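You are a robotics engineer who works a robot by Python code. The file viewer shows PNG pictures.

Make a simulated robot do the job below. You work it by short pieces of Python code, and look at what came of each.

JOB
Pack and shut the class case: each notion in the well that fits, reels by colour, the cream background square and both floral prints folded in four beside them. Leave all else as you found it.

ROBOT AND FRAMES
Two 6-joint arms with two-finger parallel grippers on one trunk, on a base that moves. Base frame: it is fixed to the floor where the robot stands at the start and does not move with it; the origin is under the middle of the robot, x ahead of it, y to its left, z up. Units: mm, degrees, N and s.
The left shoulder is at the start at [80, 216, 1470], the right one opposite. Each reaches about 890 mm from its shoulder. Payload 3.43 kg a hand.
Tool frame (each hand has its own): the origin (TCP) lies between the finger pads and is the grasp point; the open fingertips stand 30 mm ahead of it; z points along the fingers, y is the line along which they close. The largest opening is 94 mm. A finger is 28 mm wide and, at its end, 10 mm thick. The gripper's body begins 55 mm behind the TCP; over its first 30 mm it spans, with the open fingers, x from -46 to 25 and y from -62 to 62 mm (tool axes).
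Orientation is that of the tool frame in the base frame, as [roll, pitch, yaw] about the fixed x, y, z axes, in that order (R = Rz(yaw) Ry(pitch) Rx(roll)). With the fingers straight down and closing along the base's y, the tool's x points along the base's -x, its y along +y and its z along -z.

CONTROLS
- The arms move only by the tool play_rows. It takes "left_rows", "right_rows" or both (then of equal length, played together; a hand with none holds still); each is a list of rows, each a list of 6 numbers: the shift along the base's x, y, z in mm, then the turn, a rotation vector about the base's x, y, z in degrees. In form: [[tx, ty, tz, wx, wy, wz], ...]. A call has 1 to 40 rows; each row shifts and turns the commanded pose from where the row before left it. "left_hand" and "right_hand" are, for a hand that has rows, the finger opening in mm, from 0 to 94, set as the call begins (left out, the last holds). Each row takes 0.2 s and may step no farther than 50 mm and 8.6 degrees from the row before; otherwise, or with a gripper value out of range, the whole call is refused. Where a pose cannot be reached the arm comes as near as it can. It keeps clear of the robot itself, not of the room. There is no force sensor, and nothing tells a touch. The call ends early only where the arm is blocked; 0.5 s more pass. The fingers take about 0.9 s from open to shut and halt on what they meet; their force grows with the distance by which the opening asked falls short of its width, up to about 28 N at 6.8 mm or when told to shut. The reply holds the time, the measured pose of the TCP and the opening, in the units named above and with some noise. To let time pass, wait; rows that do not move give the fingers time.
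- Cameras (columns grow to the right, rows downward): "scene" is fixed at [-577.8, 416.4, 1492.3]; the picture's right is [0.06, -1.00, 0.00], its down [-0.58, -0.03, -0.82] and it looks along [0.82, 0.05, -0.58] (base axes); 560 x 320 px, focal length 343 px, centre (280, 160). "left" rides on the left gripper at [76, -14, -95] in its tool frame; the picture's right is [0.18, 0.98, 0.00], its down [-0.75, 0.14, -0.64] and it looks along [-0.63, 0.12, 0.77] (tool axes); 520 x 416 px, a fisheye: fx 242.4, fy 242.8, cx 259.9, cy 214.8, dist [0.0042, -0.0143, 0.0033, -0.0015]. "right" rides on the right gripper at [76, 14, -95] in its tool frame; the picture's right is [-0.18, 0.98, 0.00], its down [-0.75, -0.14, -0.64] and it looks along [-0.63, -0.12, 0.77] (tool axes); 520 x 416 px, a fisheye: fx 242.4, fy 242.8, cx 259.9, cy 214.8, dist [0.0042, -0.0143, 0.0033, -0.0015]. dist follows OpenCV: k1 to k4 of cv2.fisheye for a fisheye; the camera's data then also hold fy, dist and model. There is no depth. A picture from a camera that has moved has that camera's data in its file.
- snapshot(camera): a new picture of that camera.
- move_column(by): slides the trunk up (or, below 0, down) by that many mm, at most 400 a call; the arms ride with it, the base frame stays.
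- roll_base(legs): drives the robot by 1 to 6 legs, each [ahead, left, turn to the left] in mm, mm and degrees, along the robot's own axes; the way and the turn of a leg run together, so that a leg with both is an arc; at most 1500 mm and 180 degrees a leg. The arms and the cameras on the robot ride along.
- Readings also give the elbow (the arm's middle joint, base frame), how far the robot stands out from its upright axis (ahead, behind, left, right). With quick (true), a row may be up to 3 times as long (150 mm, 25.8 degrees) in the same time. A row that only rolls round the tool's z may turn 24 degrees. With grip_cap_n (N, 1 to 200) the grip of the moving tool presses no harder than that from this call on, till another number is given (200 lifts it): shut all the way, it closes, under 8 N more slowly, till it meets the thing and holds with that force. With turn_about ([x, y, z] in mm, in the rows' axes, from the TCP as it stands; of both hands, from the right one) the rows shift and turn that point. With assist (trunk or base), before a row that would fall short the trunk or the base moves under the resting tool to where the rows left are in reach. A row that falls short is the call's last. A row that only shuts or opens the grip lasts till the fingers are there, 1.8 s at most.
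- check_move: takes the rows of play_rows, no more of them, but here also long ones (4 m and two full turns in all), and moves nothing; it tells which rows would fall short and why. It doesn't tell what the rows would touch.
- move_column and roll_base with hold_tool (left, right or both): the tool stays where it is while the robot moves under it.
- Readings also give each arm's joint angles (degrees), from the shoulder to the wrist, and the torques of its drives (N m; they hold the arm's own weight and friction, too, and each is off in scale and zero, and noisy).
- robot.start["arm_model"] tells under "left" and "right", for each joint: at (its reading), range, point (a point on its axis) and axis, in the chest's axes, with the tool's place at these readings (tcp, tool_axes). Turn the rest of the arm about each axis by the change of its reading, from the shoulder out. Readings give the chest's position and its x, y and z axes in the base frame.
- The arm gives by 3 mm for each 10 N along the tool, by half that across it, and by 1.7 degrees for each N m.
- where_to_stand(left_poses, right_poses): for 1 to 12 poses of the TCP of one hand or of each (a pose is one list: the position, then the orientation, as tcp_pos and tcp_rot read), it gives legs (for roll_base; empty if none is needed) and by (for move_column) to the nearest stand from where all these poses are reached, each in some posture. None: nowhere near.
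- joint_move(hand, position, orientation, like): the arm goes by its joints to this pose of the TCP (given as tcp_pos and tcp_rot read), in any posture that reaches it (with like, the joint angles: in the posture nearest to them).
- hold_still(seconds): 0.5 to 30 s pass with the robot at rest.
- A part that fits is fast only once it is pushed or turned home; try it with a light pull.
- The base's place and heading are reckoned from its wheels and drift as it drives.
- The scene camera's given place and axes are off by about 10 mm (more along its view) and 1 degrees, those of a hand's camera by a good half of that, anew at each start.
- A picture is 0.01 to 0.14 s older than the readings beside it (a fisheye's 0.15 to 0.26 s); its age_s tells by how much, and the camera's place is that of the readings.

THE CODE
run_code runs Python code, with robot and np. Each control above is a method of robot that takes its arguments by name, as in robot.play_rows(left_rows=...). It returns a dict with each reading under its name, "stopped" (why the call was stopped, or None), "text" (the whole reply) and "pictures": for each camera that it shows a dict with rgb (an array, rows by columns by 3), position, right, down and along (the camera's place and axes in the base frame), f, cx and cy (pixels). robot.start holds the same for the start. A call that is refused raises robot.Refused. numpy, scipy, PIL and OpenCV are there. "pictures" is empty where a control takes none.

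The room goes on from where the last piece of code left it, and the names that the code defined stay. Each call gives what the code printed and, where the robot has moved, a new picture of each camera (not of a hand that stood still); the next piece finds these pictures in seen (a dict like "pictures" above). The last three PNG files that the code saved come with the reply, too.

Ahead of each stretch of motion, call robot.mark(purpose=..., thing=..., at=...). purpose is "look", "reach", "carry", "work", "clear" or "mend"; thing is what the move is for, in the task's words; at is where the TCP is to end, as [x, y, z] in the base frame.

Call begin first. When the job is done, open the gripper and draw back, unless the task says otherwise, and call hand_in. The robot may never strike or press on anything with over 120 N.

Request:
begin()

```text
The code runs in /workdir/runs/start0.
time_s: 0.0
left_tcp_pos: [381.3, 405.9, 996.2]
left_tcp_rot: [180.0, 0.1, -179.9]
left_width: 93.9
left_joint angles: [32.3, 2.0, 0.0, 111.4, 0.1, -113.3, -32.2]
left_joint torques: [1.35, 12.52, 0.44, 5.65, -0.35, -0.15, 0.21]
left_elbow: [123.5, 241.2, 1109.3]
right_tcp_pos: [460.9, 25.4, 1033.5]
right_tcp_rot: [179.9, 0.1, -180.0]
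right_width: 93.9
right_joint angles: [-32.4, 18.0, 0.0, 97.3, 0.0, -115.2, 32.4]
right_joint torques: [0.0, 12.03, -0.71, 5.23, -0.08, 0.29, 0.01]
right_elbow: [205.2, -140.2, 1138.1]
trunk travel left (down, up): [-801.0, 39.0]
robot x, y, heading: [1.3, -3.0, 0.2]
stands out: [514.0, 332.0, 468.0, 312.0]
chest position: [-0.1, 0.4, 1469.0]
chest axes: [[1.0, 0.0, -0.0002], [0.0, 1.0, -0.0001], [0.0002, 0.0001, 1.0]]
at 0 s; pictures: scene, right, left
```

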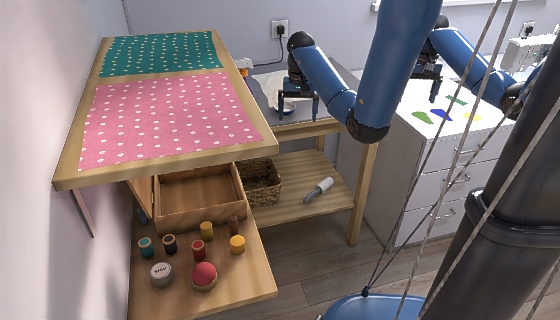

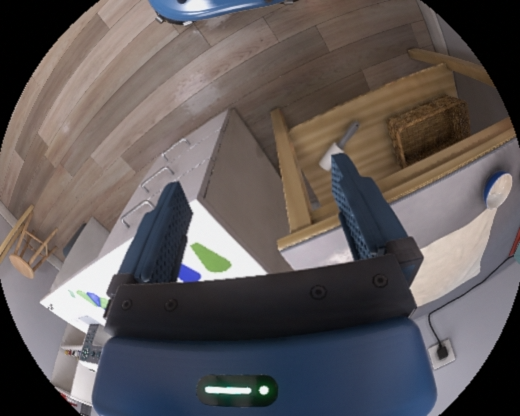

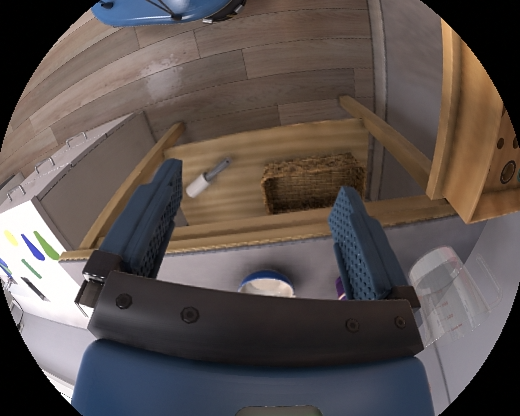

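```python
from PIL import Image
import cv2, json
print(robot.start.keys())
for k,v in robot.start.items():
    if k not in ('pictures','text'): print(k, v)
def save(name, rgb, s=2, crop=None):
    im=rgb
    if crop: im=im[crop[1]:crop[3],crop[0]:crop[2]]
    im=cv2.resize(np.ascontiguousarray(im),None,fx=s,fy=s,interpolation=cv2.INTER_CUBIC)
    Image.fromarray(im).save(name)
P=robot.start['pictures']
for k,p in P.items(): print(k,{a:b for a,b in p.items() if a!='rgb'})
save('a.png',P['scene']['rgb'],3)
save('b.png',P['scene']['rgb'],6,(100,150,300,320))
save('c.png',P['left']['rgb'],2.5)
```

```text
dict_keys(['stopped', 'text', 'time_s', 'left_tcp_pos', 'left_tcp_rot', 'left_width', 'left_joint angles', 'left_joint torques', 'left_elbow', 'right_tcp_pos', 'right_tcp_rot', 'right_width', 'right_joint angles', 'right_joint torques', 'right_elbow', 'trunk travel left (down, up)', 'robot x, y, heading', 'stands out', 'chest position', 'chest axes', 'pictures', 'arm_model'])
stopped None
time_s 0.0
left_tcp_pos [381.3, 405.9, 996.2]
left_tcp_rot [180.0, 0.1, -179.9]
left_width 93.9
left_joint angles [32.3, 2.0, 0.0, 111.4, 0.1, -113.3, -32.2]
left_joint torques [1.35, 12.52, 0.44, 5.65, -0.35, -0.15, 0.21]
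left_elbow [123.5, 241.2, 1109.3]
right_tcp_pos [460.9, 25.4, 1033.5]
right_tcp_rot [179.9, 0.1, -180.0]
right_width 93.9
right_joint angles [-32.4, 18.0, 0.0, 97.3, 0.0, -115.2, 32.4]
right_joint torques [0.0, 12.03, -0.71, 5.23, -0.08, 0.29, 0.01]
right_elbow [205.2, -140.2, 1138.1]
trunk travel left (down, up) [-801.0, 39.0]
robot x, y, heading [1.3, -3.0, 0.2]
stands out [514.0, 332.0, 468.0, 312.0]
chest position [-0.1, 0.4, 1469.0]
chest axes [[1.0, 0.0, -0.0002], [0.0, 1.0, -0.0001], [0.0002, 0.0001, 1.0]]
arm_model {'left': {'at': [32.31, 1.98, 0.0, 111.41, 0.07, -113.32, -32.21], 'range': [[-107.0, 107.0], [-66.0, 124.0], [0.0, 0.0], [2.0, 147.0], [-164.0, 164.0], [-115.0, 115.0], [-172.0, 172.0]], 'point': [[79.7, 215.5, 102.1], [79.7, 215.5, 0.2], [82.9, 217.5, -108.4], [121.6, 242.0, -360.7], [212.9, 299.7, -354.3], [380.4, 405.7, -268.5], [380.5, 405.6, -338.5]], 'axis': [[-0.0002, -0.0001, 1.0], [0.5346, -0.8451, 0.0], [0.0, 0.0, 0.0], [0.5346, -0.8451, 0.0], [-0.7756, -0.4906, -0.3973], [0.5341, -0.8454, 0.0012], [-0.002, 0.0001, 1.0]], 'slides': [False, False, False, False, False, False, False], 'tcp': [380.8, 405.6, -473.5], 'tool_axes': [[-1.0, -0.0013, -0.002], [-0.0013, 1.0, -0.0002], [0.002, -0.0001, -1.0]]}, 'right': {'at': [-32.42, 17.99, 0.0, 97.3, 0.0, -115.16, 32.42], 'range': [[-107.0, 107.0], [-66.0, 124.0], [0.0, 0.0], [2.0, 147.0], [-164.0, 164.0], [-115.0, 115.0], [-172.0, 172.0]], 'point': [[79.7, -215.8, 102.1], [79.7, -215.8, 0.2], [108.1, -197.7, -103.2], [204.0, -136.8, -333.1], [294.9, -79.1, -323.1], [459.7, 25.6, -230.8], [459.8, 25.7, -300.8]], 'axis': [[0.0002, 0.0001, -1.0], [0.5362, -0.8441, 0.0], [0.0, 0.0, 0.0], [0.5362, -0.8441, 0.0], [0.7632, 0.4848, 0.4273], [0.5361, -0.8441, 0.0001], [0.002, 0.0011, -1.0]], 'slides': [False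, False, False, False, False, False, False], 'tcp': [460.1, 25.8, -435.8], 'tool_axes': [[-1.0, 0.0001, -0.002], [0.0001, 1.0, 0.0011], [0.002, 0.0011, -1.0]]}}
scene {'position': array([-577.8,  416.4, 1492.3]), 'right': array([ 0.0596, -0.9982,  0.    ]), 'down': array([-0.5762, -0.0344, -0.8166]), 'along': array([ 0.8151,  0.0487, -0.5772]), 'f': 343.4, 'cx': 280.0, 'cy': 160.0, 'age_s': 0.032}
right {'position': array([ 383. ,   40.1, 1126.8]), 'right': array([0.1843, 0.9829, 0.0014]), 'down': array([ 0.7537, -0.1422,  0.6416]), 'along': array([ 0.6309, -0.1173, -0.767 ]), 'f': 242.4, 'cx': 259.9, 'cy': 214.8, 'fy': 242.8, 'dist': array([ 0.0042, -0.0143,  0.0033, -0.0015]), 'model': 'fisheye', 'age_s': 0.203}
left {'position': array([ 305.6,  391.2, 1091.1]), 'right': array([-0.1844,  0.9829, -0.001 ]), 'down': array([0.7528, 0.1418, 0.6428]), 'along': array([ 0.6319,  0.1178, -0.766 ]), 'f': 242.4, 'cx': 259.9, 'cy': 214.8, 'fy': 242.8, 'dist': array([ 0.0042, -0.0143,  0.0033, -0.0015]), 'model': 'fisheye', 'age_s': 0.168}
at 0 s; pictures: a.png, b.png, c.png
```

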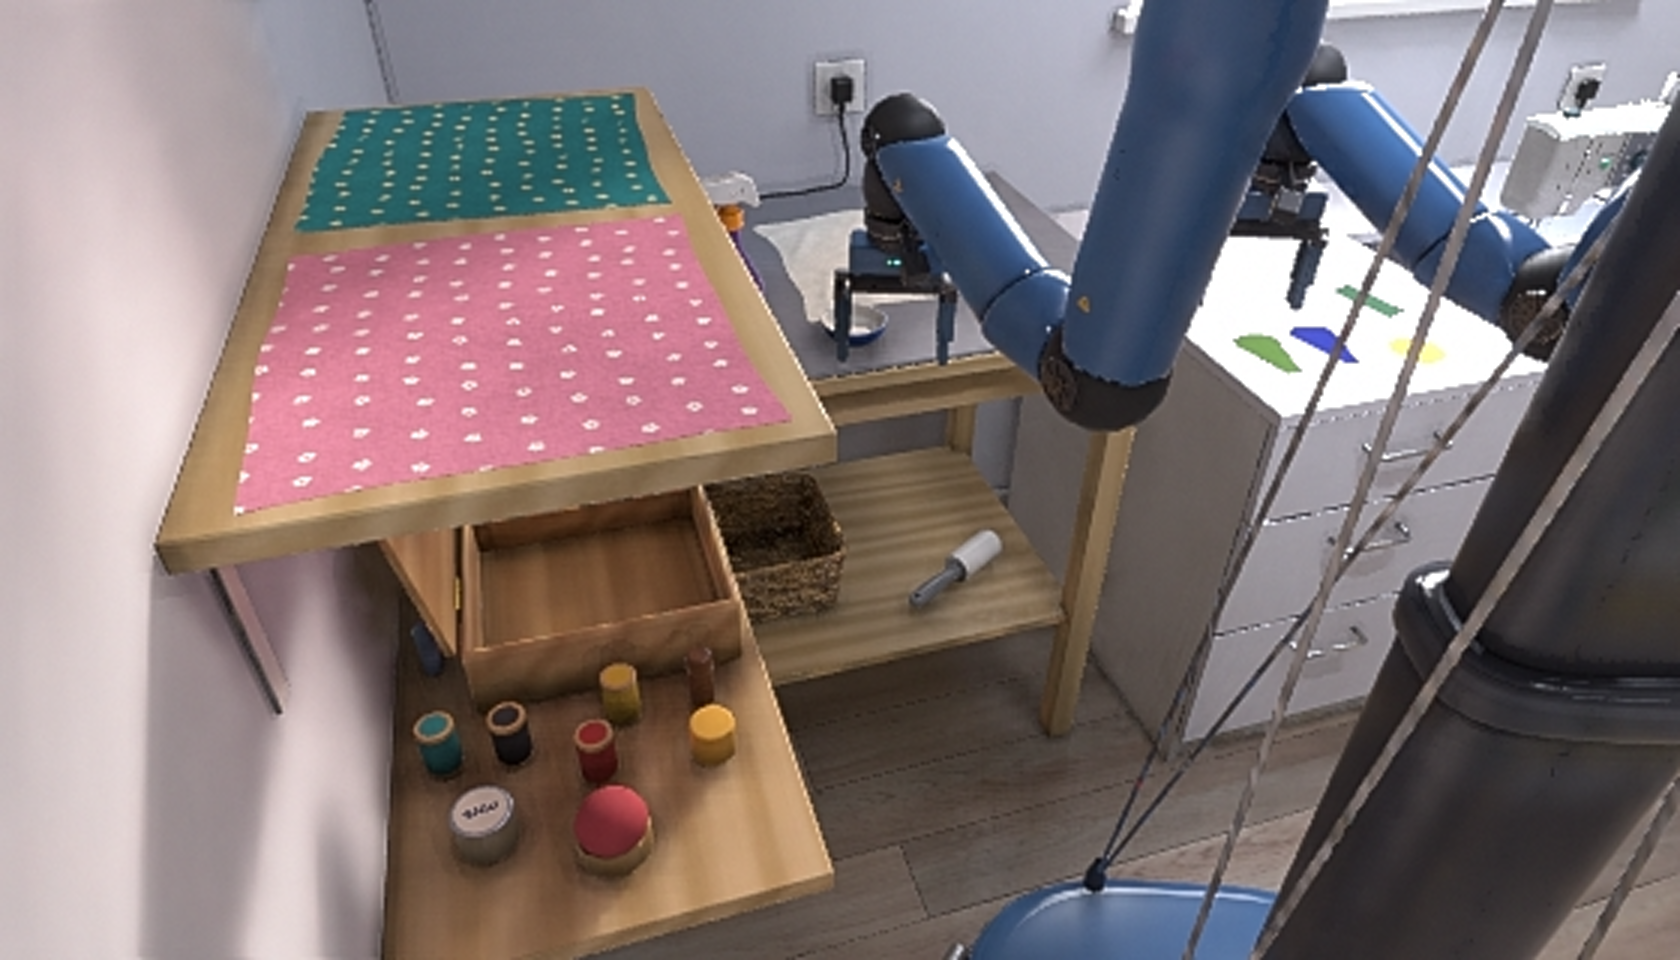

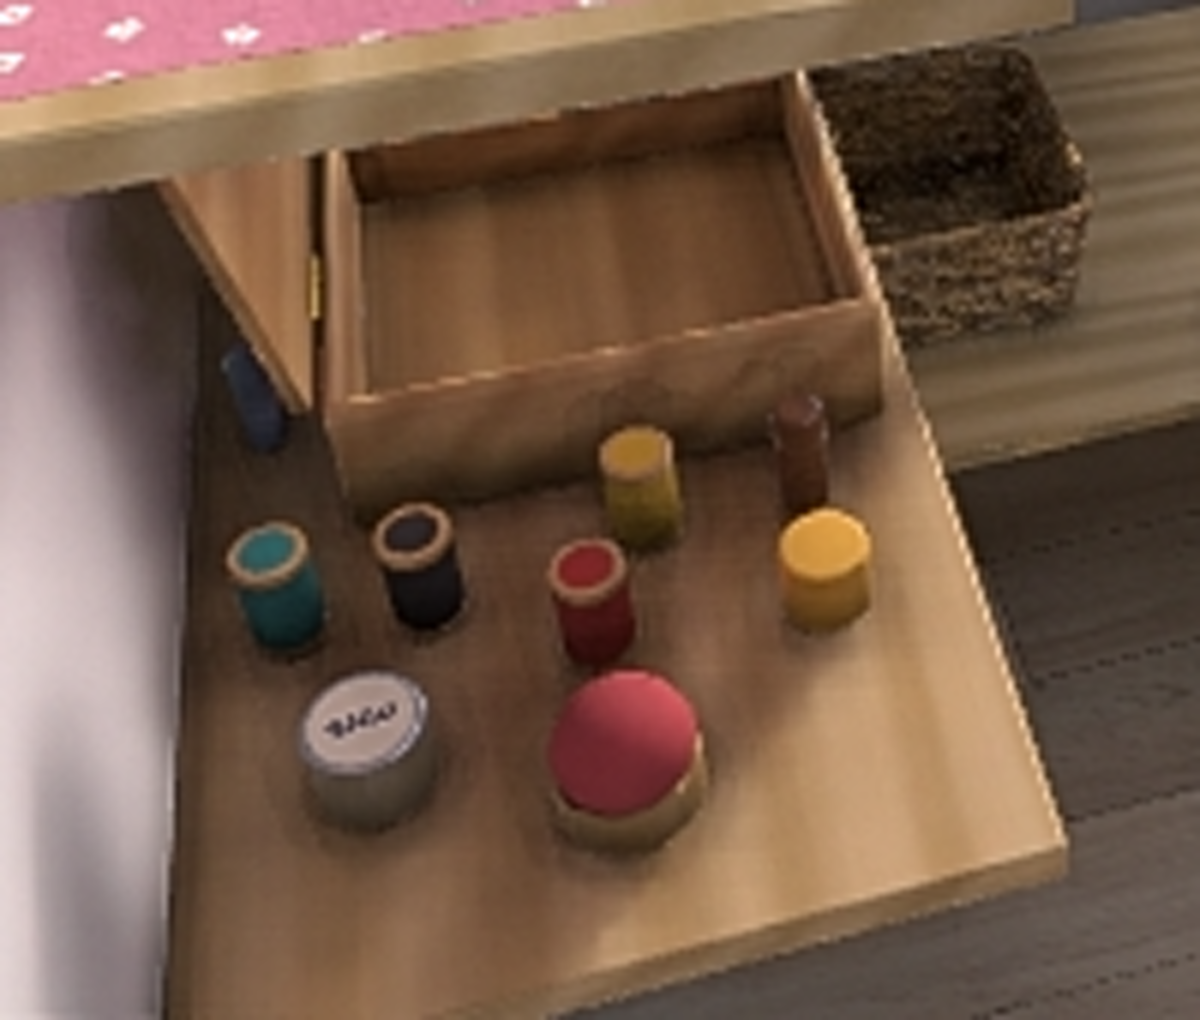

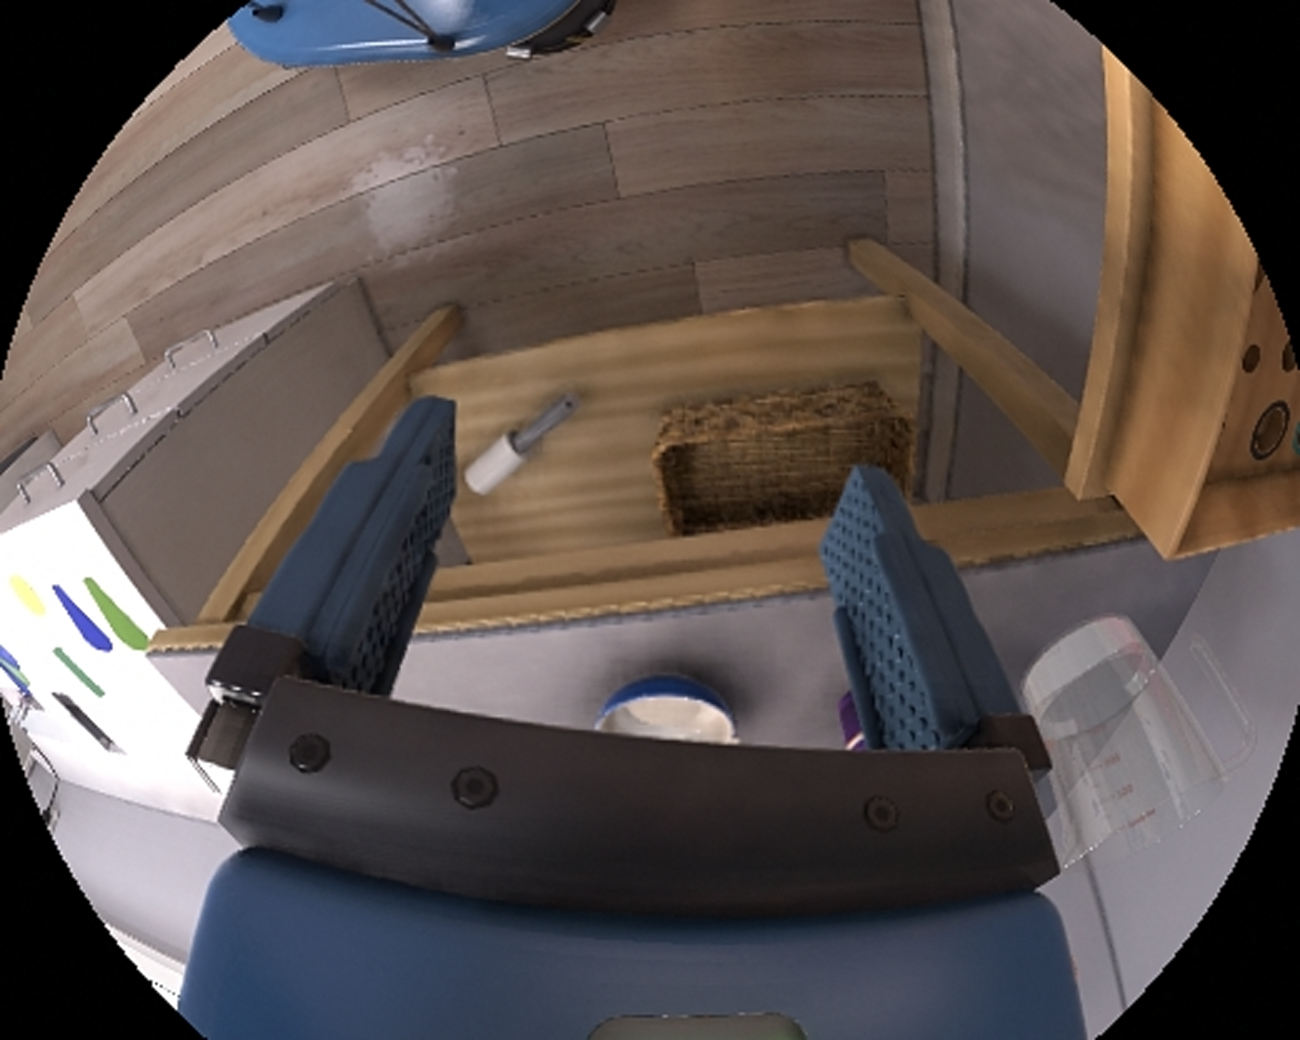

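```python
from scipy.spatial.transform import Rotation as Rot
np.set_printoptions(precision=1,suppress=True,linewidth=160)
def ray(p,u,v):
    if p.get('model')=='fisheye':
        x=(u-p['cx'])/p['f']; y=(v-p['cy'])/p['fy']; td=np.hypot(x,y); k=p['dist']; t=td
        for _ in range(20):
            f=t*(1+k[0]*t**2+k[1]*t**4+k[2]*t**6+k[3]*t**8)-td
            df=1+3*k[0]*t**2+5*k[1]*t**4+7*k[2]*t**6+9*k[3]*t**8
            t-=f/df
        s=np.sin(t)/max(td,1e-9)
        d=np.array([x*s,y*s,np.cos(t)])
    else:
        d=np.array([(u-p['cx'])/p['f'],(v-p['cy'])/p['f'],1.])
    w=d[0]*np.array(p['right'])+d[1]*np.array(p['down'])+d[2]*np.array(p['along'])
    return np.array(p['position'],float), w/np.linalg.norm(w)
def proj(p,X):
    X=np.asarray(X,float); d=X-np.array(p['position'])
    x=d@np.array(p['right']); y=d@np.array(p['down']); z=d@np.array(p['along'])
    if p.get('model')=='fisheye':
        r=np.hypot(x,y); t=np.arctan2(r,z); k=p['dist']
        td=t*(1+k[0]*t**2+k[1]*t**4+k[2]*t**6+k[3]*t**8)
        return np.stack([p['cx']+p['f']*td*x/np.maximum(r,1e-9), p['cy']+p['fy']*td*y/np.maximum(r,1e-9)],-1)
    return np.stack([p['cx']+p['f']*x/z,p['cy']+p['f']*y/z],-1)
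def onz(p,u,v,z):
    o,d=ray(p,u,v); return o+d*(z-o[2])/d[2]
def tri(obs):
    A=np.zeros((3,3)); b=np.zeros(3); rs=[]
    for p,u,v in obs:
        o,d=ray(p,u,v); M=np.eye(3)-np.outer(d,d); A+=M; b+=M@o; rs.append((o,M))
    X=np.linalg.solve(A,b)
    return X,[round(float(np.linalg.norm(M@(X-o))),1) for o,M in rs]
def avg(cam,n=6):
    ps=[robot.snapshot(camera=cam)['pictures'][cam] for _ in range(n)]
    p=dict(ps[-1]); p['rgb']=np.mean([q['rgb'].astype(float) for q in ps],0).round().astype(np.uint8)
    for k in ('position','right','down','along'): p[k]=np.mean([q[k] for q in ps],0)
    return p
S0=avg('scene'); L0=avg('left'); R0=avg('right')
print(S0['position'],L0['position'])
for z in (1200,1250,1300):
    print(z,[onz(S0,u,v,z) for u,v in [(278.3,144),(216.7,29.3),(101.7,37.3),(52.3,182.7)]])
for z in (850,900,950):
    print(z,[onz(S0,u,v,z) for u,v in [(277.3,292),(247,205),(128,318),(133,200)]], onz(L0,434,198,z), onz(L0,449,20,z))
print('bowl',tri([(S0,286,106),(L0,267,292)]))
print('leg',onz(S0,352,244,0),onz(L0,180,125,0))
print('basket corner',tri([(S0,281,182),(L0,263,180)]))
save('a.png',S0['rgb'],6,(190,20,400,160))
save('b.png',R0['rgb'],4,(260,30,520,400))
save('c.png',L0['rgb'],5,(380,0,520,260))
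```

```text
[-577.8  416.4 1492.3] [ 305.6  391.2 1091.1]
1200 [array([-121.5,  446.4, 1200. ]), array([ 545.1,  686.1, 1200. ]), array([ 436.1, 1009.6, 1200. ]), array([-236.3,  744.4, 1200. ])]
1250 [array([-199.6,  441.2, 1250. ]), array([ 353.,  640., 1250.]), array([ 262.7,  908.2, 1250. ]), array([-294.7,  688.3, 1250. ])]
1300 [array([-277.6,  436.1, 1300. ]), array([ 161. ,  593.8, 1300. ]), array([  89.2,  806.7, 1300. ]), array([-353.1,  632.2, 1300. ])]
850 [array([-150.3,  447.6,  850. ]), array([111.1, 547.9, 850. ]), array([-224.9,  736.4,  850. ]), array([112.4, 867.3, 850. ])] [424.9 675.5 850. ] [194.8 579.6 850. ]
900 [array([-183.5,  445.2,  900. ]), array([ 57.5, 537.7, 900. ]), array([-252.3,  711.5,  900. ]), array([ 58.7, 832.2, 900. ])] [400.2 616.5 900. ] [217.8 540.5 900. ]
950 [array([-216.8,  442.8,  950. ]), array([  3.9, 527.5, 950. ]), array([-279.8,  686.6,  950. ]), array([  5. , 797.1, 950. ])] [375.4 557.6 950. ] [240.8 501.5 950. ]
bowl (array([617.7, 462.5, 897. ]), [4.0, 4.0])
leg [741.1  91.8   0. ] [725.7  79.6   0. ]
basket corner (array([684.3, 479.1, 469.4]), [8.2, 8.2])
at 0 s; pictures: a.png, b.png, c.png
```

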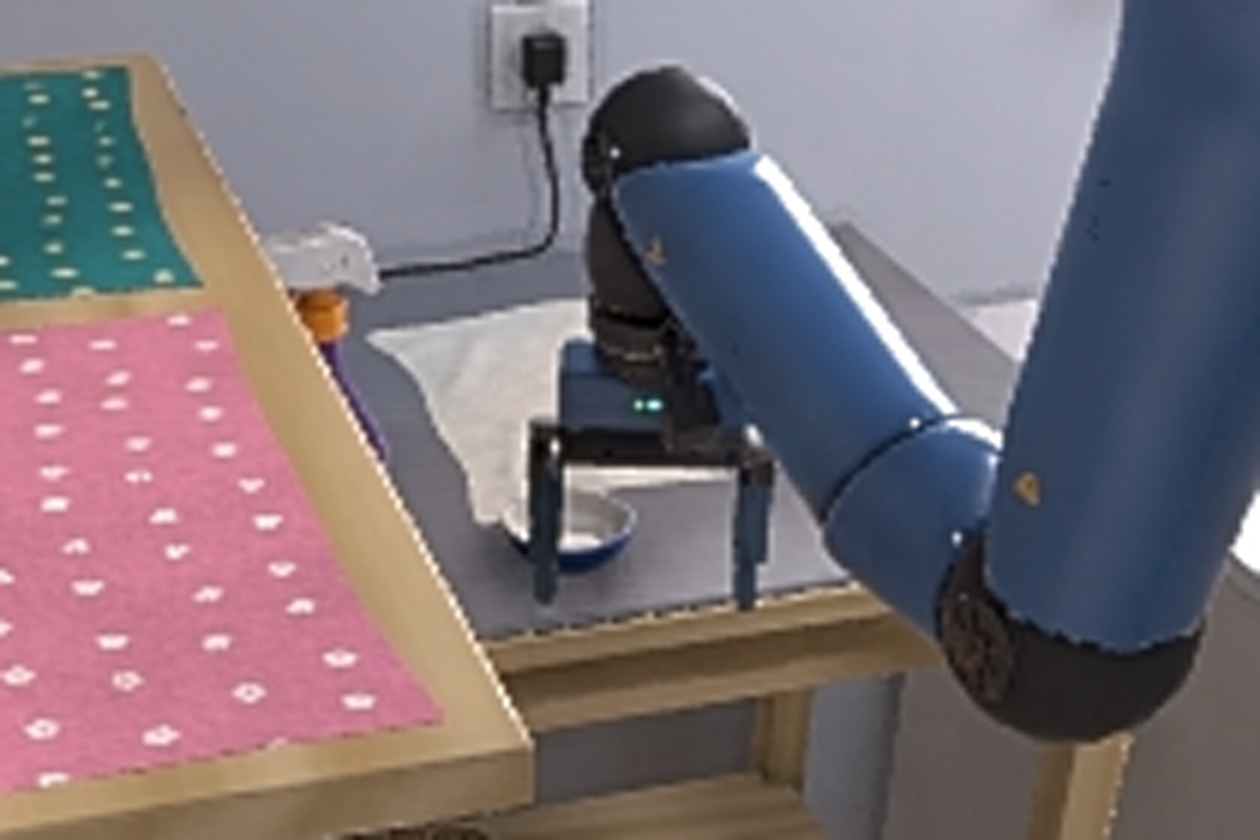

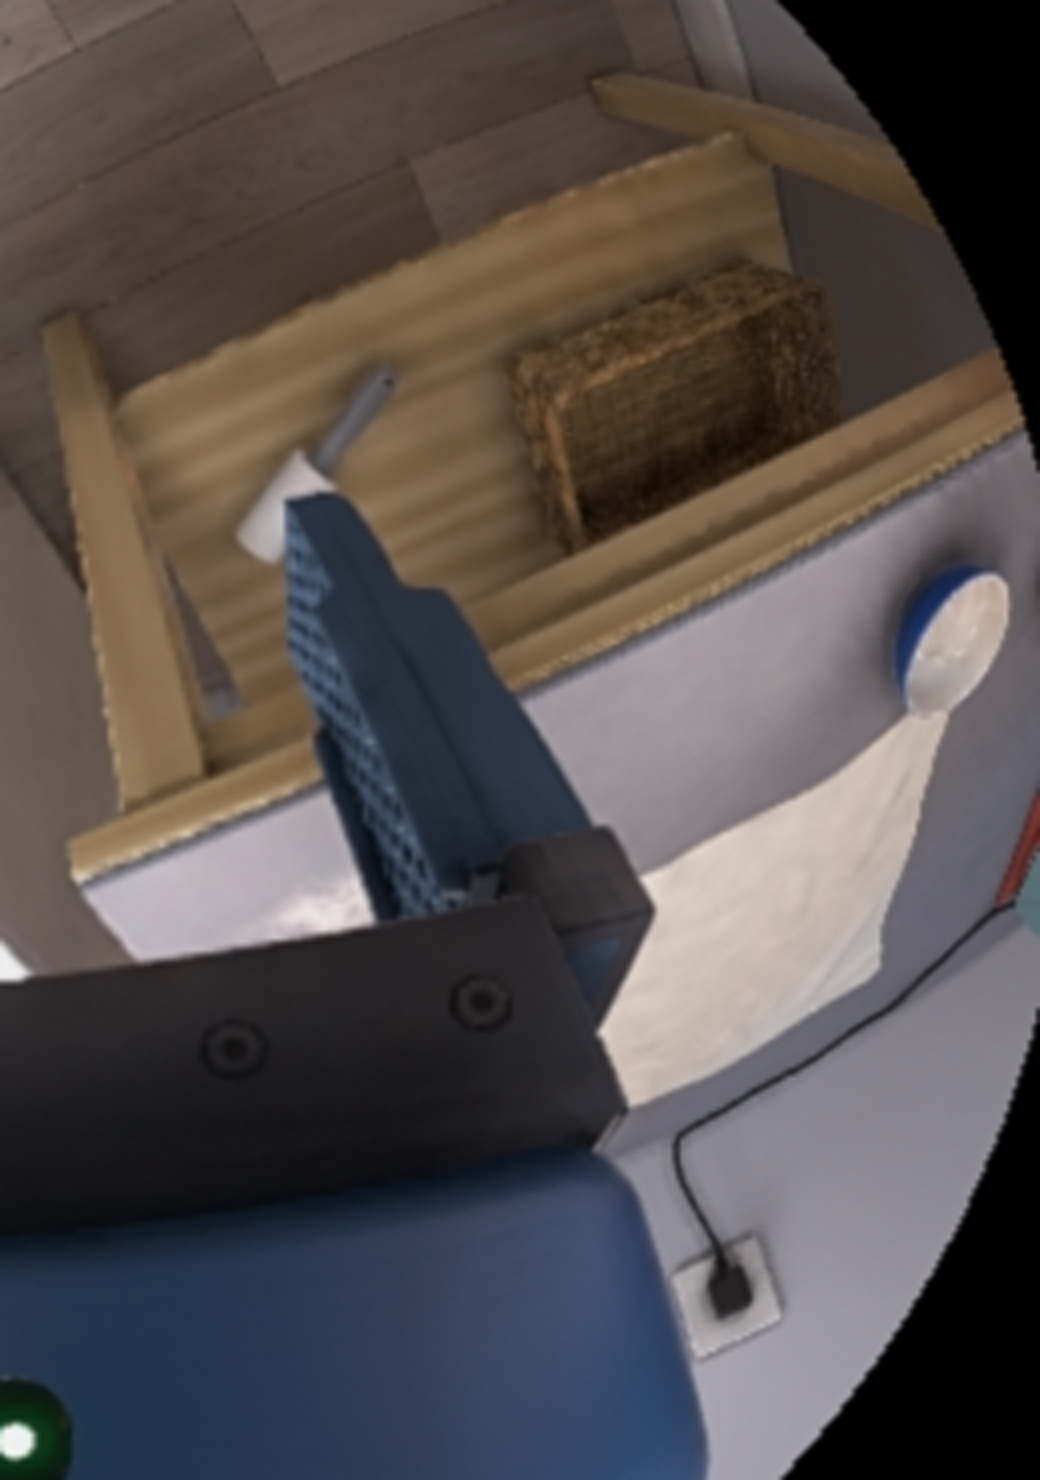

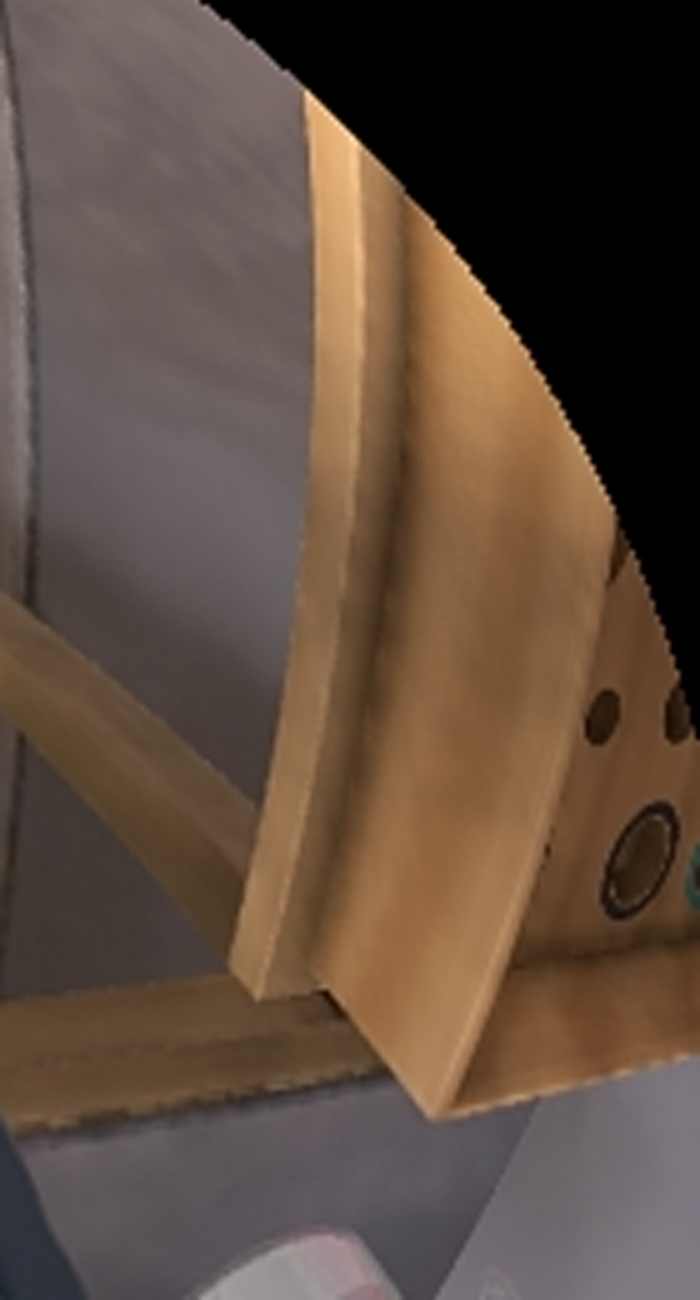

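```python
from scipy.optimize import least_squares
AM=robot.start['arm_model']
def rpy2R(r): return Rot.from_euler('xyz',r,degrees=True).as_matrix()
def R2rpy(R): return Rot.from_matrix(R).as_euler('xyz',degrees=True)
def rotax(ax,deg):
    ax=np.asarray(ax,float); n=np.linalg.norm(ax)
    if n<1e-9: return np.eye(3)
    x,y,z=ax/n; t=np.radians(deg); c,s=np.cos(t),np.sin(t); C=1-c
    return np.array([[c+x*x*C,x*y*C-z*s,x*z*C+y*s],[y*x*C+z*s,c+y*y*C,y*z*C-x*s],[z*x*C-y*s,z*y*C+x*s,c+z*z*C]])
def fk(h,q,chest):
    m=AM[h]; R=np.eye(3); t=np.zeros(3); pts=[]
    for i in range(7):
        p=np.array(m['point'][i]); pts.append(R@p+t)
        Ri=rotax(m['axis'][i],q[i]-m['at'][i])
        t=t+R@(p-Ri@p); R=R@Ri
    tcp=R@np.array(m['tcp'])+t; Rt=R@np.array(m['tool_axes']).T
    cp,cR=chest
    return cR@tcp+cp, cR@Rt, np.array(pts)@cR.T+cp
def chest_of(r): return np.array(r['chest position']), np.array(r['chest axes']).T
IDX=[0,1,3,4,5,6]
def ik(h,pos,R,chest,q0):
    rg=np.array(AM[h]['range'])[IDX]
    def full(x):
        q=np.zeros(7); q[IDX]=x; return q
    def res(x):
        p,Rt,_=fk(h,full(x),chest)
        return np.r_[p-pos,Rot.from_matrix(Rt@R.T).as_rotvec()*300]
    x0=np.clip(np.array(q0,float)[IDX],rg[:,0]+.01,rg[:,1]-.01)
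    s=least_squares(res,x0,bounds=(rg[:,0],rg[:,1]),xtol=1e-5,ftol=1e-6,max_nfev=40)
    return full(s.x),float(np.linalg.norm(s.fun))
st=robot.start
for h in ('left','right'):
    p,R,pts=fk(h,st[h+'_joint angles'],chest_of(st)); print(p,R2rpy(R)); print(pts)
TH=21.0
def W(a,b,z):
    c,s=np.cos(np.radians(TH)),np.sin(np.radians(TH)); return np.array([a*c-b*s,a*s+b*c,z],float)
def AB(X):
    X=np.asarray(X,float); c,s=np.cos(np.radians(TH)),np.sin(np.radians(TH)); return np.stack([X[...,0]*c+X[...,1]*s,-X[...,0]*s+X[...,1]*c,X[...,2]],-1)
for z in (840,850,860,870):
    print(z,AB(onz(S0,277.3,292,z)),AB(onz(S0,128,318,z)),AB(onz(S0,133,200,z)),AB(onz(L0,432,200,z)),AB(onz(L0,452,35,z)))
for z in (1190,1200,1210,1220):
    print(z,[AB(onz(S0,u,v,z)) for u,v in [(278.3,144),(216.7,29.3),(101.7,37.3),(52.3,182.7)]])
print('wall foot',AB(onz(L0,370,60,0)),AB(onz(L0,370,20,0)))
im=cv2.resize(S0['rgb'],None,fx=3,fy=3,interpolation=cv2.INTER_CUBIC)
for h in ('left','right'):
    p,R,pts=fk(h,st[h+'_joint angles'],chest_of(st))
    for X,r in [(pts[3],50),(pts[4],45),(pts[5],40),(pts[6],35),(p+R@[0,52,30],4),(p+R@[0,-52,30],4),(p+R@[76,-14,-95],15),(p+R@[25,62,-55],3),(p+R@[25,-62,-55],3)]:
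        u=proj(S0,X); d=(X-S0['position'])@S0['along']
        cv2.circle(im,(int((u[0]+.5)*3),int((u[1]+.5)*3)),int(3*343*r/d),(255,0,0),1)
Image.fromarray(cv2.resize(im[0:480,760:1400],None,fx=2,fy=2)).save('a.png')
```

```text
[380.9 405.9 995.5] [-180.     0.1 -179.9]
[[  79.6  215.9 1571.1]
 [  79.6  215.9 1469.2]
 [  82.8  217.9 1360.6]
 [ 121.5  242.4 1108.3]
 [ 212.8  300.1 1114.7]
 [ 380.4  406.1 1200.5]
 [ 380.5  406.  1130.5]]
[ 459.9   26.  1033.2] [180.    0.1 180. ]
[[  79.6 -215.4 1571.1]
 [  79.6 -215.4 1469.2]
 [ 108.  -197.3 1365.8]
 [ 203.9 -136.4 1135.9]
 [ 294.8  -78.8 1145.9]
 [ 459.7   25.9 1238.2]
 [ 459.7   25.9 1168.2]]
840 [ 26.5 469.8 840. ] [ 60.9 770.7 840. ] [428.3 772.1 840. ] [651.1 484.5 840. ] [407.2 483.5 840. ]
850 [ 20.1 471.7 850. ] [ 54. 768. 850.] [415.8 769.4 850. ] [642.1 475.4 850. ] [407.9 474.4 850. ]
860 [ 13.7 473.7 860. ] [ 47.  765.4 860. ] [403.2 766.7 860. ] [633.1 466.3 860. ] [408.7 465.3 860. ]
870 [  7.4 475.6 870. ] [ 40.1 762.7 870. ] [390.7 764.  870. ] [624.1 457.1 870. ] [409.4 456.2 870. ]
1190 [array([  61.5,  455.6, 1190. ]), array([ 794.,  440., 1190.]), array([ 808.6,  792.8, 1190. ]), array([  61.1,  785.9, 1190. ])]
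1200 [array([  46.5,  460.2, 1200. ]), array([ 754.8,  445.2, 1200. ]), array([ 769. ,  786.3, 1200. ]), array([  46.2,  779.6, 1200. ])]
1210 [array([  31.6,  464.9, 1210. ]), array([ 715.6,  450.3, 1210. ]), array([ 729.3,  779.8, 1210. ]), array([  31.3,  773.4, 1210. ])]
1220 [array([  16.6,  469.5, 1220. ]), array([ 676.5,  455.5, 1220. ]), array([ 689.6,  773.3, 1220. ]), array([  16.3,  767.1, 1220. ])]
wall foot [530.2 733.9   0. ] [336.1 752.8   0. ]
at 0 s; pictures: a.png
```

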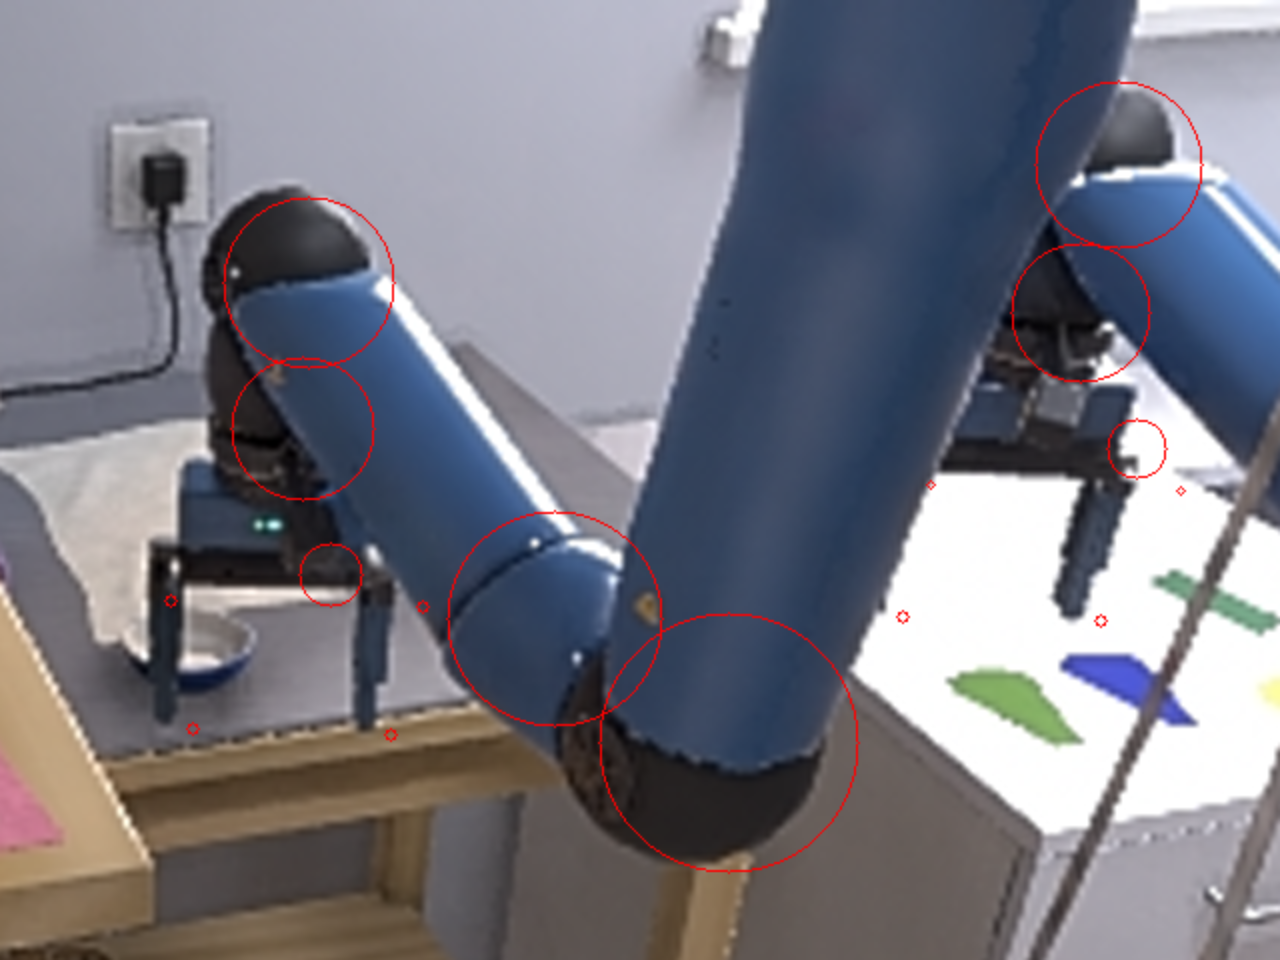

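```python
def px(u6,v6): return np.array([760/3+u6/6-.5, v6/6-.5])
obs=[]
p,R,pts=fk('left',st['left_joint angles'],chest_of(st))
obs+= [(p+R@[0,52,30],px(163,722)),(p+R@[0,-52,30],px(366,728)),(pts[5],px(286,270))]
p,R,pts=fk('right',st['right_joint angles'],chest_of(st))
obs+= [(p+R@[0,-52,30],px(1072,617))]
def corr(p,x):
    q=dict(p); Rc=Rot.from_rotvec(np.radians(x[:3])).as_matrix()
    for k in ('right','down','along'): q[k]=Rc@p[k]
    q['position']=p['position']+x[3:6]; return q
def res(x):
    q=corr(S0,x); r=[(proj(q,X)-u)/0.7 for X,u in obs]
    return np.r_[np.concatenate(r),x[:3]/0.6,x[3:]/7]
s=least_squares(res,np.zeros(6)); SX=s.x; print(SX, s.fun[:8]); S0c=corr(S0,SX)
def c6(u,v): return (100+u/6-.5,150+v/6-.5)
for z in (845,855):
  print('z',z)
  print('shelf',AB(onz(S0c,*c6(1066,845),z)),AB(onz(S0c,*c6(165,1015),z)),AB(onz(S0c,*c6(200,300),z)),AB(onz(S0c,*c6(900,360),z)),AB(onz(L0,431.5,199.5,z)),AB(onz(L0,452,35,z)))
  print('case bottom',AB(onz(S0c,*c6(353,528),z)),AB(onz(S0c,*c6(882,412),z)), AB(onz(L0,380+313/5-.5,975/5-.5,z)))
  for h in (60,70,80): print(' top',h,AB(onz(S0c,*c6(325,405),z+h)),AB(onz(S0c,*c6(878,297),z+h)),AB(onz(L0,380+437/5-.5,1120/5-.5,z+h)))
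z=850
for n,uv,hh in [('teal',(268,553),42),('black',(413,533),42),('red',(588,570),42),('ochre',(637,452),42),('brown',(798,412),55),('yellow',(825,543),35),('tin',(365,722),35),('cush',(623,745),35),('blue',(243,362),55)]:
    print(n,AB(onz(S0c,*c6(*uv),z+hh)))
for z in (1205,1215,1225):
    print(z,[AB(onz(S0c,u-.5,v-.5,z)) for u,v in [(278.3,144),(216.7,29.3),(101.7,37.3),(52.3,182.7)]])
    print('  pink',[AB(onz(S0c,u/3-.5,v/3-.5,z)) for u,v in [(792,420),(682,214),(288,258),(234,516)]])
    print('  teal',[AB(onz(S0c,u/3-.5,v/3-.5,z)) for u,v in [(671,204),(635,93),(340,111),(296,231)]])
print('table corner',tri([(L0,58.5,260),(R0,260+72/4-.5,30+872/4-.5)]), AB(tri([(L0,58.5,260),(R0,260+72/4-.5,30+872/4-.5)])[0]))
X=tri([(S0c,190+368/6-.5,20+337/6-.5),(R0,260+881/4-.5,30+968/4-.5)]);print('cream corner',X,AB(X[0]))
```

```text
[-0.5  0.1 -0.4  1.8 -2.3 -3. ] [ 0.8 -0.4 -0.4 -0.3 -0.5  0.6  0.2  0. ]
z 845
shelf [ 21.4 460.1 845. ] [ 51.2 758.7 845. ] [413.2 755.7 845. ] [277.3 456.9 845. ] [645.4 478.5 845. ] [407.6 478.9 845. ]
case bottom [248.6 693.3 845. ] [248.  472.2 845. ] [638.7 498.4 845. ]
 top 60 [258.6 692.3 905. ] [255.1 469.3 905. ] [647.2 512.  905. ]
 top 70 [247.5 690.6 915. ] [244.1 471.4 915. ] [635.3 498.3 915. ]
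 top 80 [236.5 688.9 925. ] [233.1 473.5 925. ] [623.4 484.5 925. ]
z 855
shelf [ 15.  462.2 855. ] [ 44.3 756.1 855. ] [400.8 753.1 855. ] [267. 459. 855.] [636.5 469.5 855. ] [408.3 469.9 855. ]
case bottom [238.7 691.7 855. ] [238.2 474.1 855. ] [630.  488.6 855. ]
 top 60 [247.5 690.6 915. ] [244.1 471.4 915. ] [635.3 498.3 915. ]
 top 70 [236.5 688.9 925. ] [233.1 473.5 925. ] [623.4 484.5 925. ]
 top 80 [225.4 687.2 935. ] [222.  475.6 935. ] [611.5 470.7 935. ]
teal [198.9 716.6 892. ]
black [192.7 664.6 892. ]
red [154.7 603.9 892. ]
ochre [209.2 578.2 892. ]
brown [198.7 515.  905. ]
yellow [147.2 516.6 885. ]
tin [115.9 686.2 885. ]
cush [ 79.3 602.1 885. ]
blue [293.9 723.2 905. ]
1205 [array([  33.1,  456.8, 1205. ]), array([ 711.7,  439. , 1205. ]), array([ 717.6,  765.6, 1205. ]), array([  31.4,  765.4, 1205. ])]
  pink [array([  50.7,  474.6, 1205. ]), array([ 354.9,  474.2, 1205. ]), array([ 351.4,  744.6, 1205. ]), array([  46.6,  737.1, 1205. ])]
  teal [array([ 377.8,  478.3, 1205. ]), array([ 696.8,  456.8, 1205. ]), array([ 711.7,  734.5, 1205. ]), array([ 401.5,  744.3, 1205. ])]
1215 [array([  18.2,  461.6, 1215. ]), array([ 673. ,  444.4, 1215. ]), array([ 678.7,  759.6, 1215. ]), array([  16.6,  759.3, 1215. ])]
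  pink [array([  35.2,  478.7, 1215. ]), array([ 328.7,  478.3, 1215. ]), array([ 325.3,  739.3, 1215. ]), array([  31.2,  732.1, 1215. ])]
  teal [array([ 350.9,  482.3, 1215. ]), array([ 658.6,  461.5, 1215. ]), array([ 672.9,  729.5, 1215. ]), array([ 373.7,  739. , 1215. ])]
1225 [array([   3.3,  466.4, 1225. ]), array([ 634.2,  449.9, 1225. ]), array([ 639.7,  753.5, 1225. ]), array([   1.8,  753.3, 1225. ])]
  pink [array([  19.7,  482.9, 1225. ]), array([ 302.5,  482.5, 1225. ]), array([ 299.2,  734. , 1225. ]), array([  15.9,  727. , 1225. ])]
  teal [array([ 323.9,  486.3, 1225. ]), array([ 620.4,  466.3, 1225. ]), array([ 634.2,  724.5, 1225. ]), array([ 345.8,  733.6, 1225. ])]
table corner (array([703.7,  15.4, 847.1]), [9.4, 9.4]) [ 662.5 -237.8  847.1]
cream corner (array([969.4, 627.4, 859.4]), [12.8, 12.8]) [1129.8  238.4  859.4]
at 0 s; pictures: none, as the robot has not moved
```

```python
print('knob',tri([(S0c,364.5,292),(L0,177,17)]))
for z in (150,200,250):
    print(z,[onz(L0,u,v,z)[:2] for u,v in [(100,22),(130,26),(170,25),(205,20),(240,8)]],[onz(R0,u,v,z)[:2] for u,v in [(155,15),(180,24),(230,14),(290,2)]])
def ona(p,u,v,a):
    o,d=ray(p,u,v); o=AB(o); d=AB(d); return o+d*(a-o[0])/d[0]
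def onb(p,u,v,b):
    o,d=ray(p,u,v); o=AB(o); d=AB(d); return o+d*(b-o[1])/d[1]
print('lid',[ona(S0c,*c6(*uv),243) for uv in [(308,408),(295,414),(160,185),(175,180),(325,405)]])
print('blue foot',AB(onz(S0c,*c6(268,438),850)))
print('upper thick',ona(S0c,277.8,143.5,18),ona(S0c,277.8,153.3,18),'lower',ona(S0c,*c6(1066,843),18),ona(S0c,*c6(1064,878),18))
S0h=avg('scene',20)
g=(255*(S0h['rgb']/255.)**0.6).astype(np.uint8)
save('a.png',g,12,(120,170,200,260))
save('b.png',S0h['rgb'],8,(90,20,240,90))
```

```text
knob (array([234.8, 117.7, 295.4]), [1.6, 1.6])
150 [array([ 212.7, -277.8]), array([ 249.8, -125.2]), array([254.5,  46.6]), array([231. , 177.7]), array([170.7, 294.4])] [array([ 135.4, -320. ]), array([ 213.8, -232.3]), array([231. , -40.9]), array([220.9, 182.7])]
200 [array([ 217.6, -242.2]), array([252.8, -97.8]), array([257.3,  64.9]), array([234.9, 189.1]), array([177.8, 299.5])] [array([ 148. , -301.6]), array([ 222.5, -218.3]), array([238.8, -36.7]), array([229.2, 175.4])]
250 [array([ 222.6, -206.7]), array([255.7, -70.3]), array([260. ,  83.2]), array([238.9, 200.4]), array([185. , 304.7])] [array([ 160.7, -283.1]), array([ 231.1, -204.4]), array([246.6, -32.6]), array([237.5, 168.1])]
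lid [array([243. , 696.1, 919.4]), array([243. , 701.2, 917.7]), array([ 243. ,  722.2, 1035.5]), array([ 243. ,  717. , 1036.5]), array([243. , 689.9, 919.1])]
blue foot [306.5 725.1 850. ]
upper thick [  18.   461.6 1215.1] [  18.   461.5 1197.6] lower [ 18.  461.2 851.5] [ 18.  461.9 831. ]
at 0 s; pictures: a.png, b.png
```

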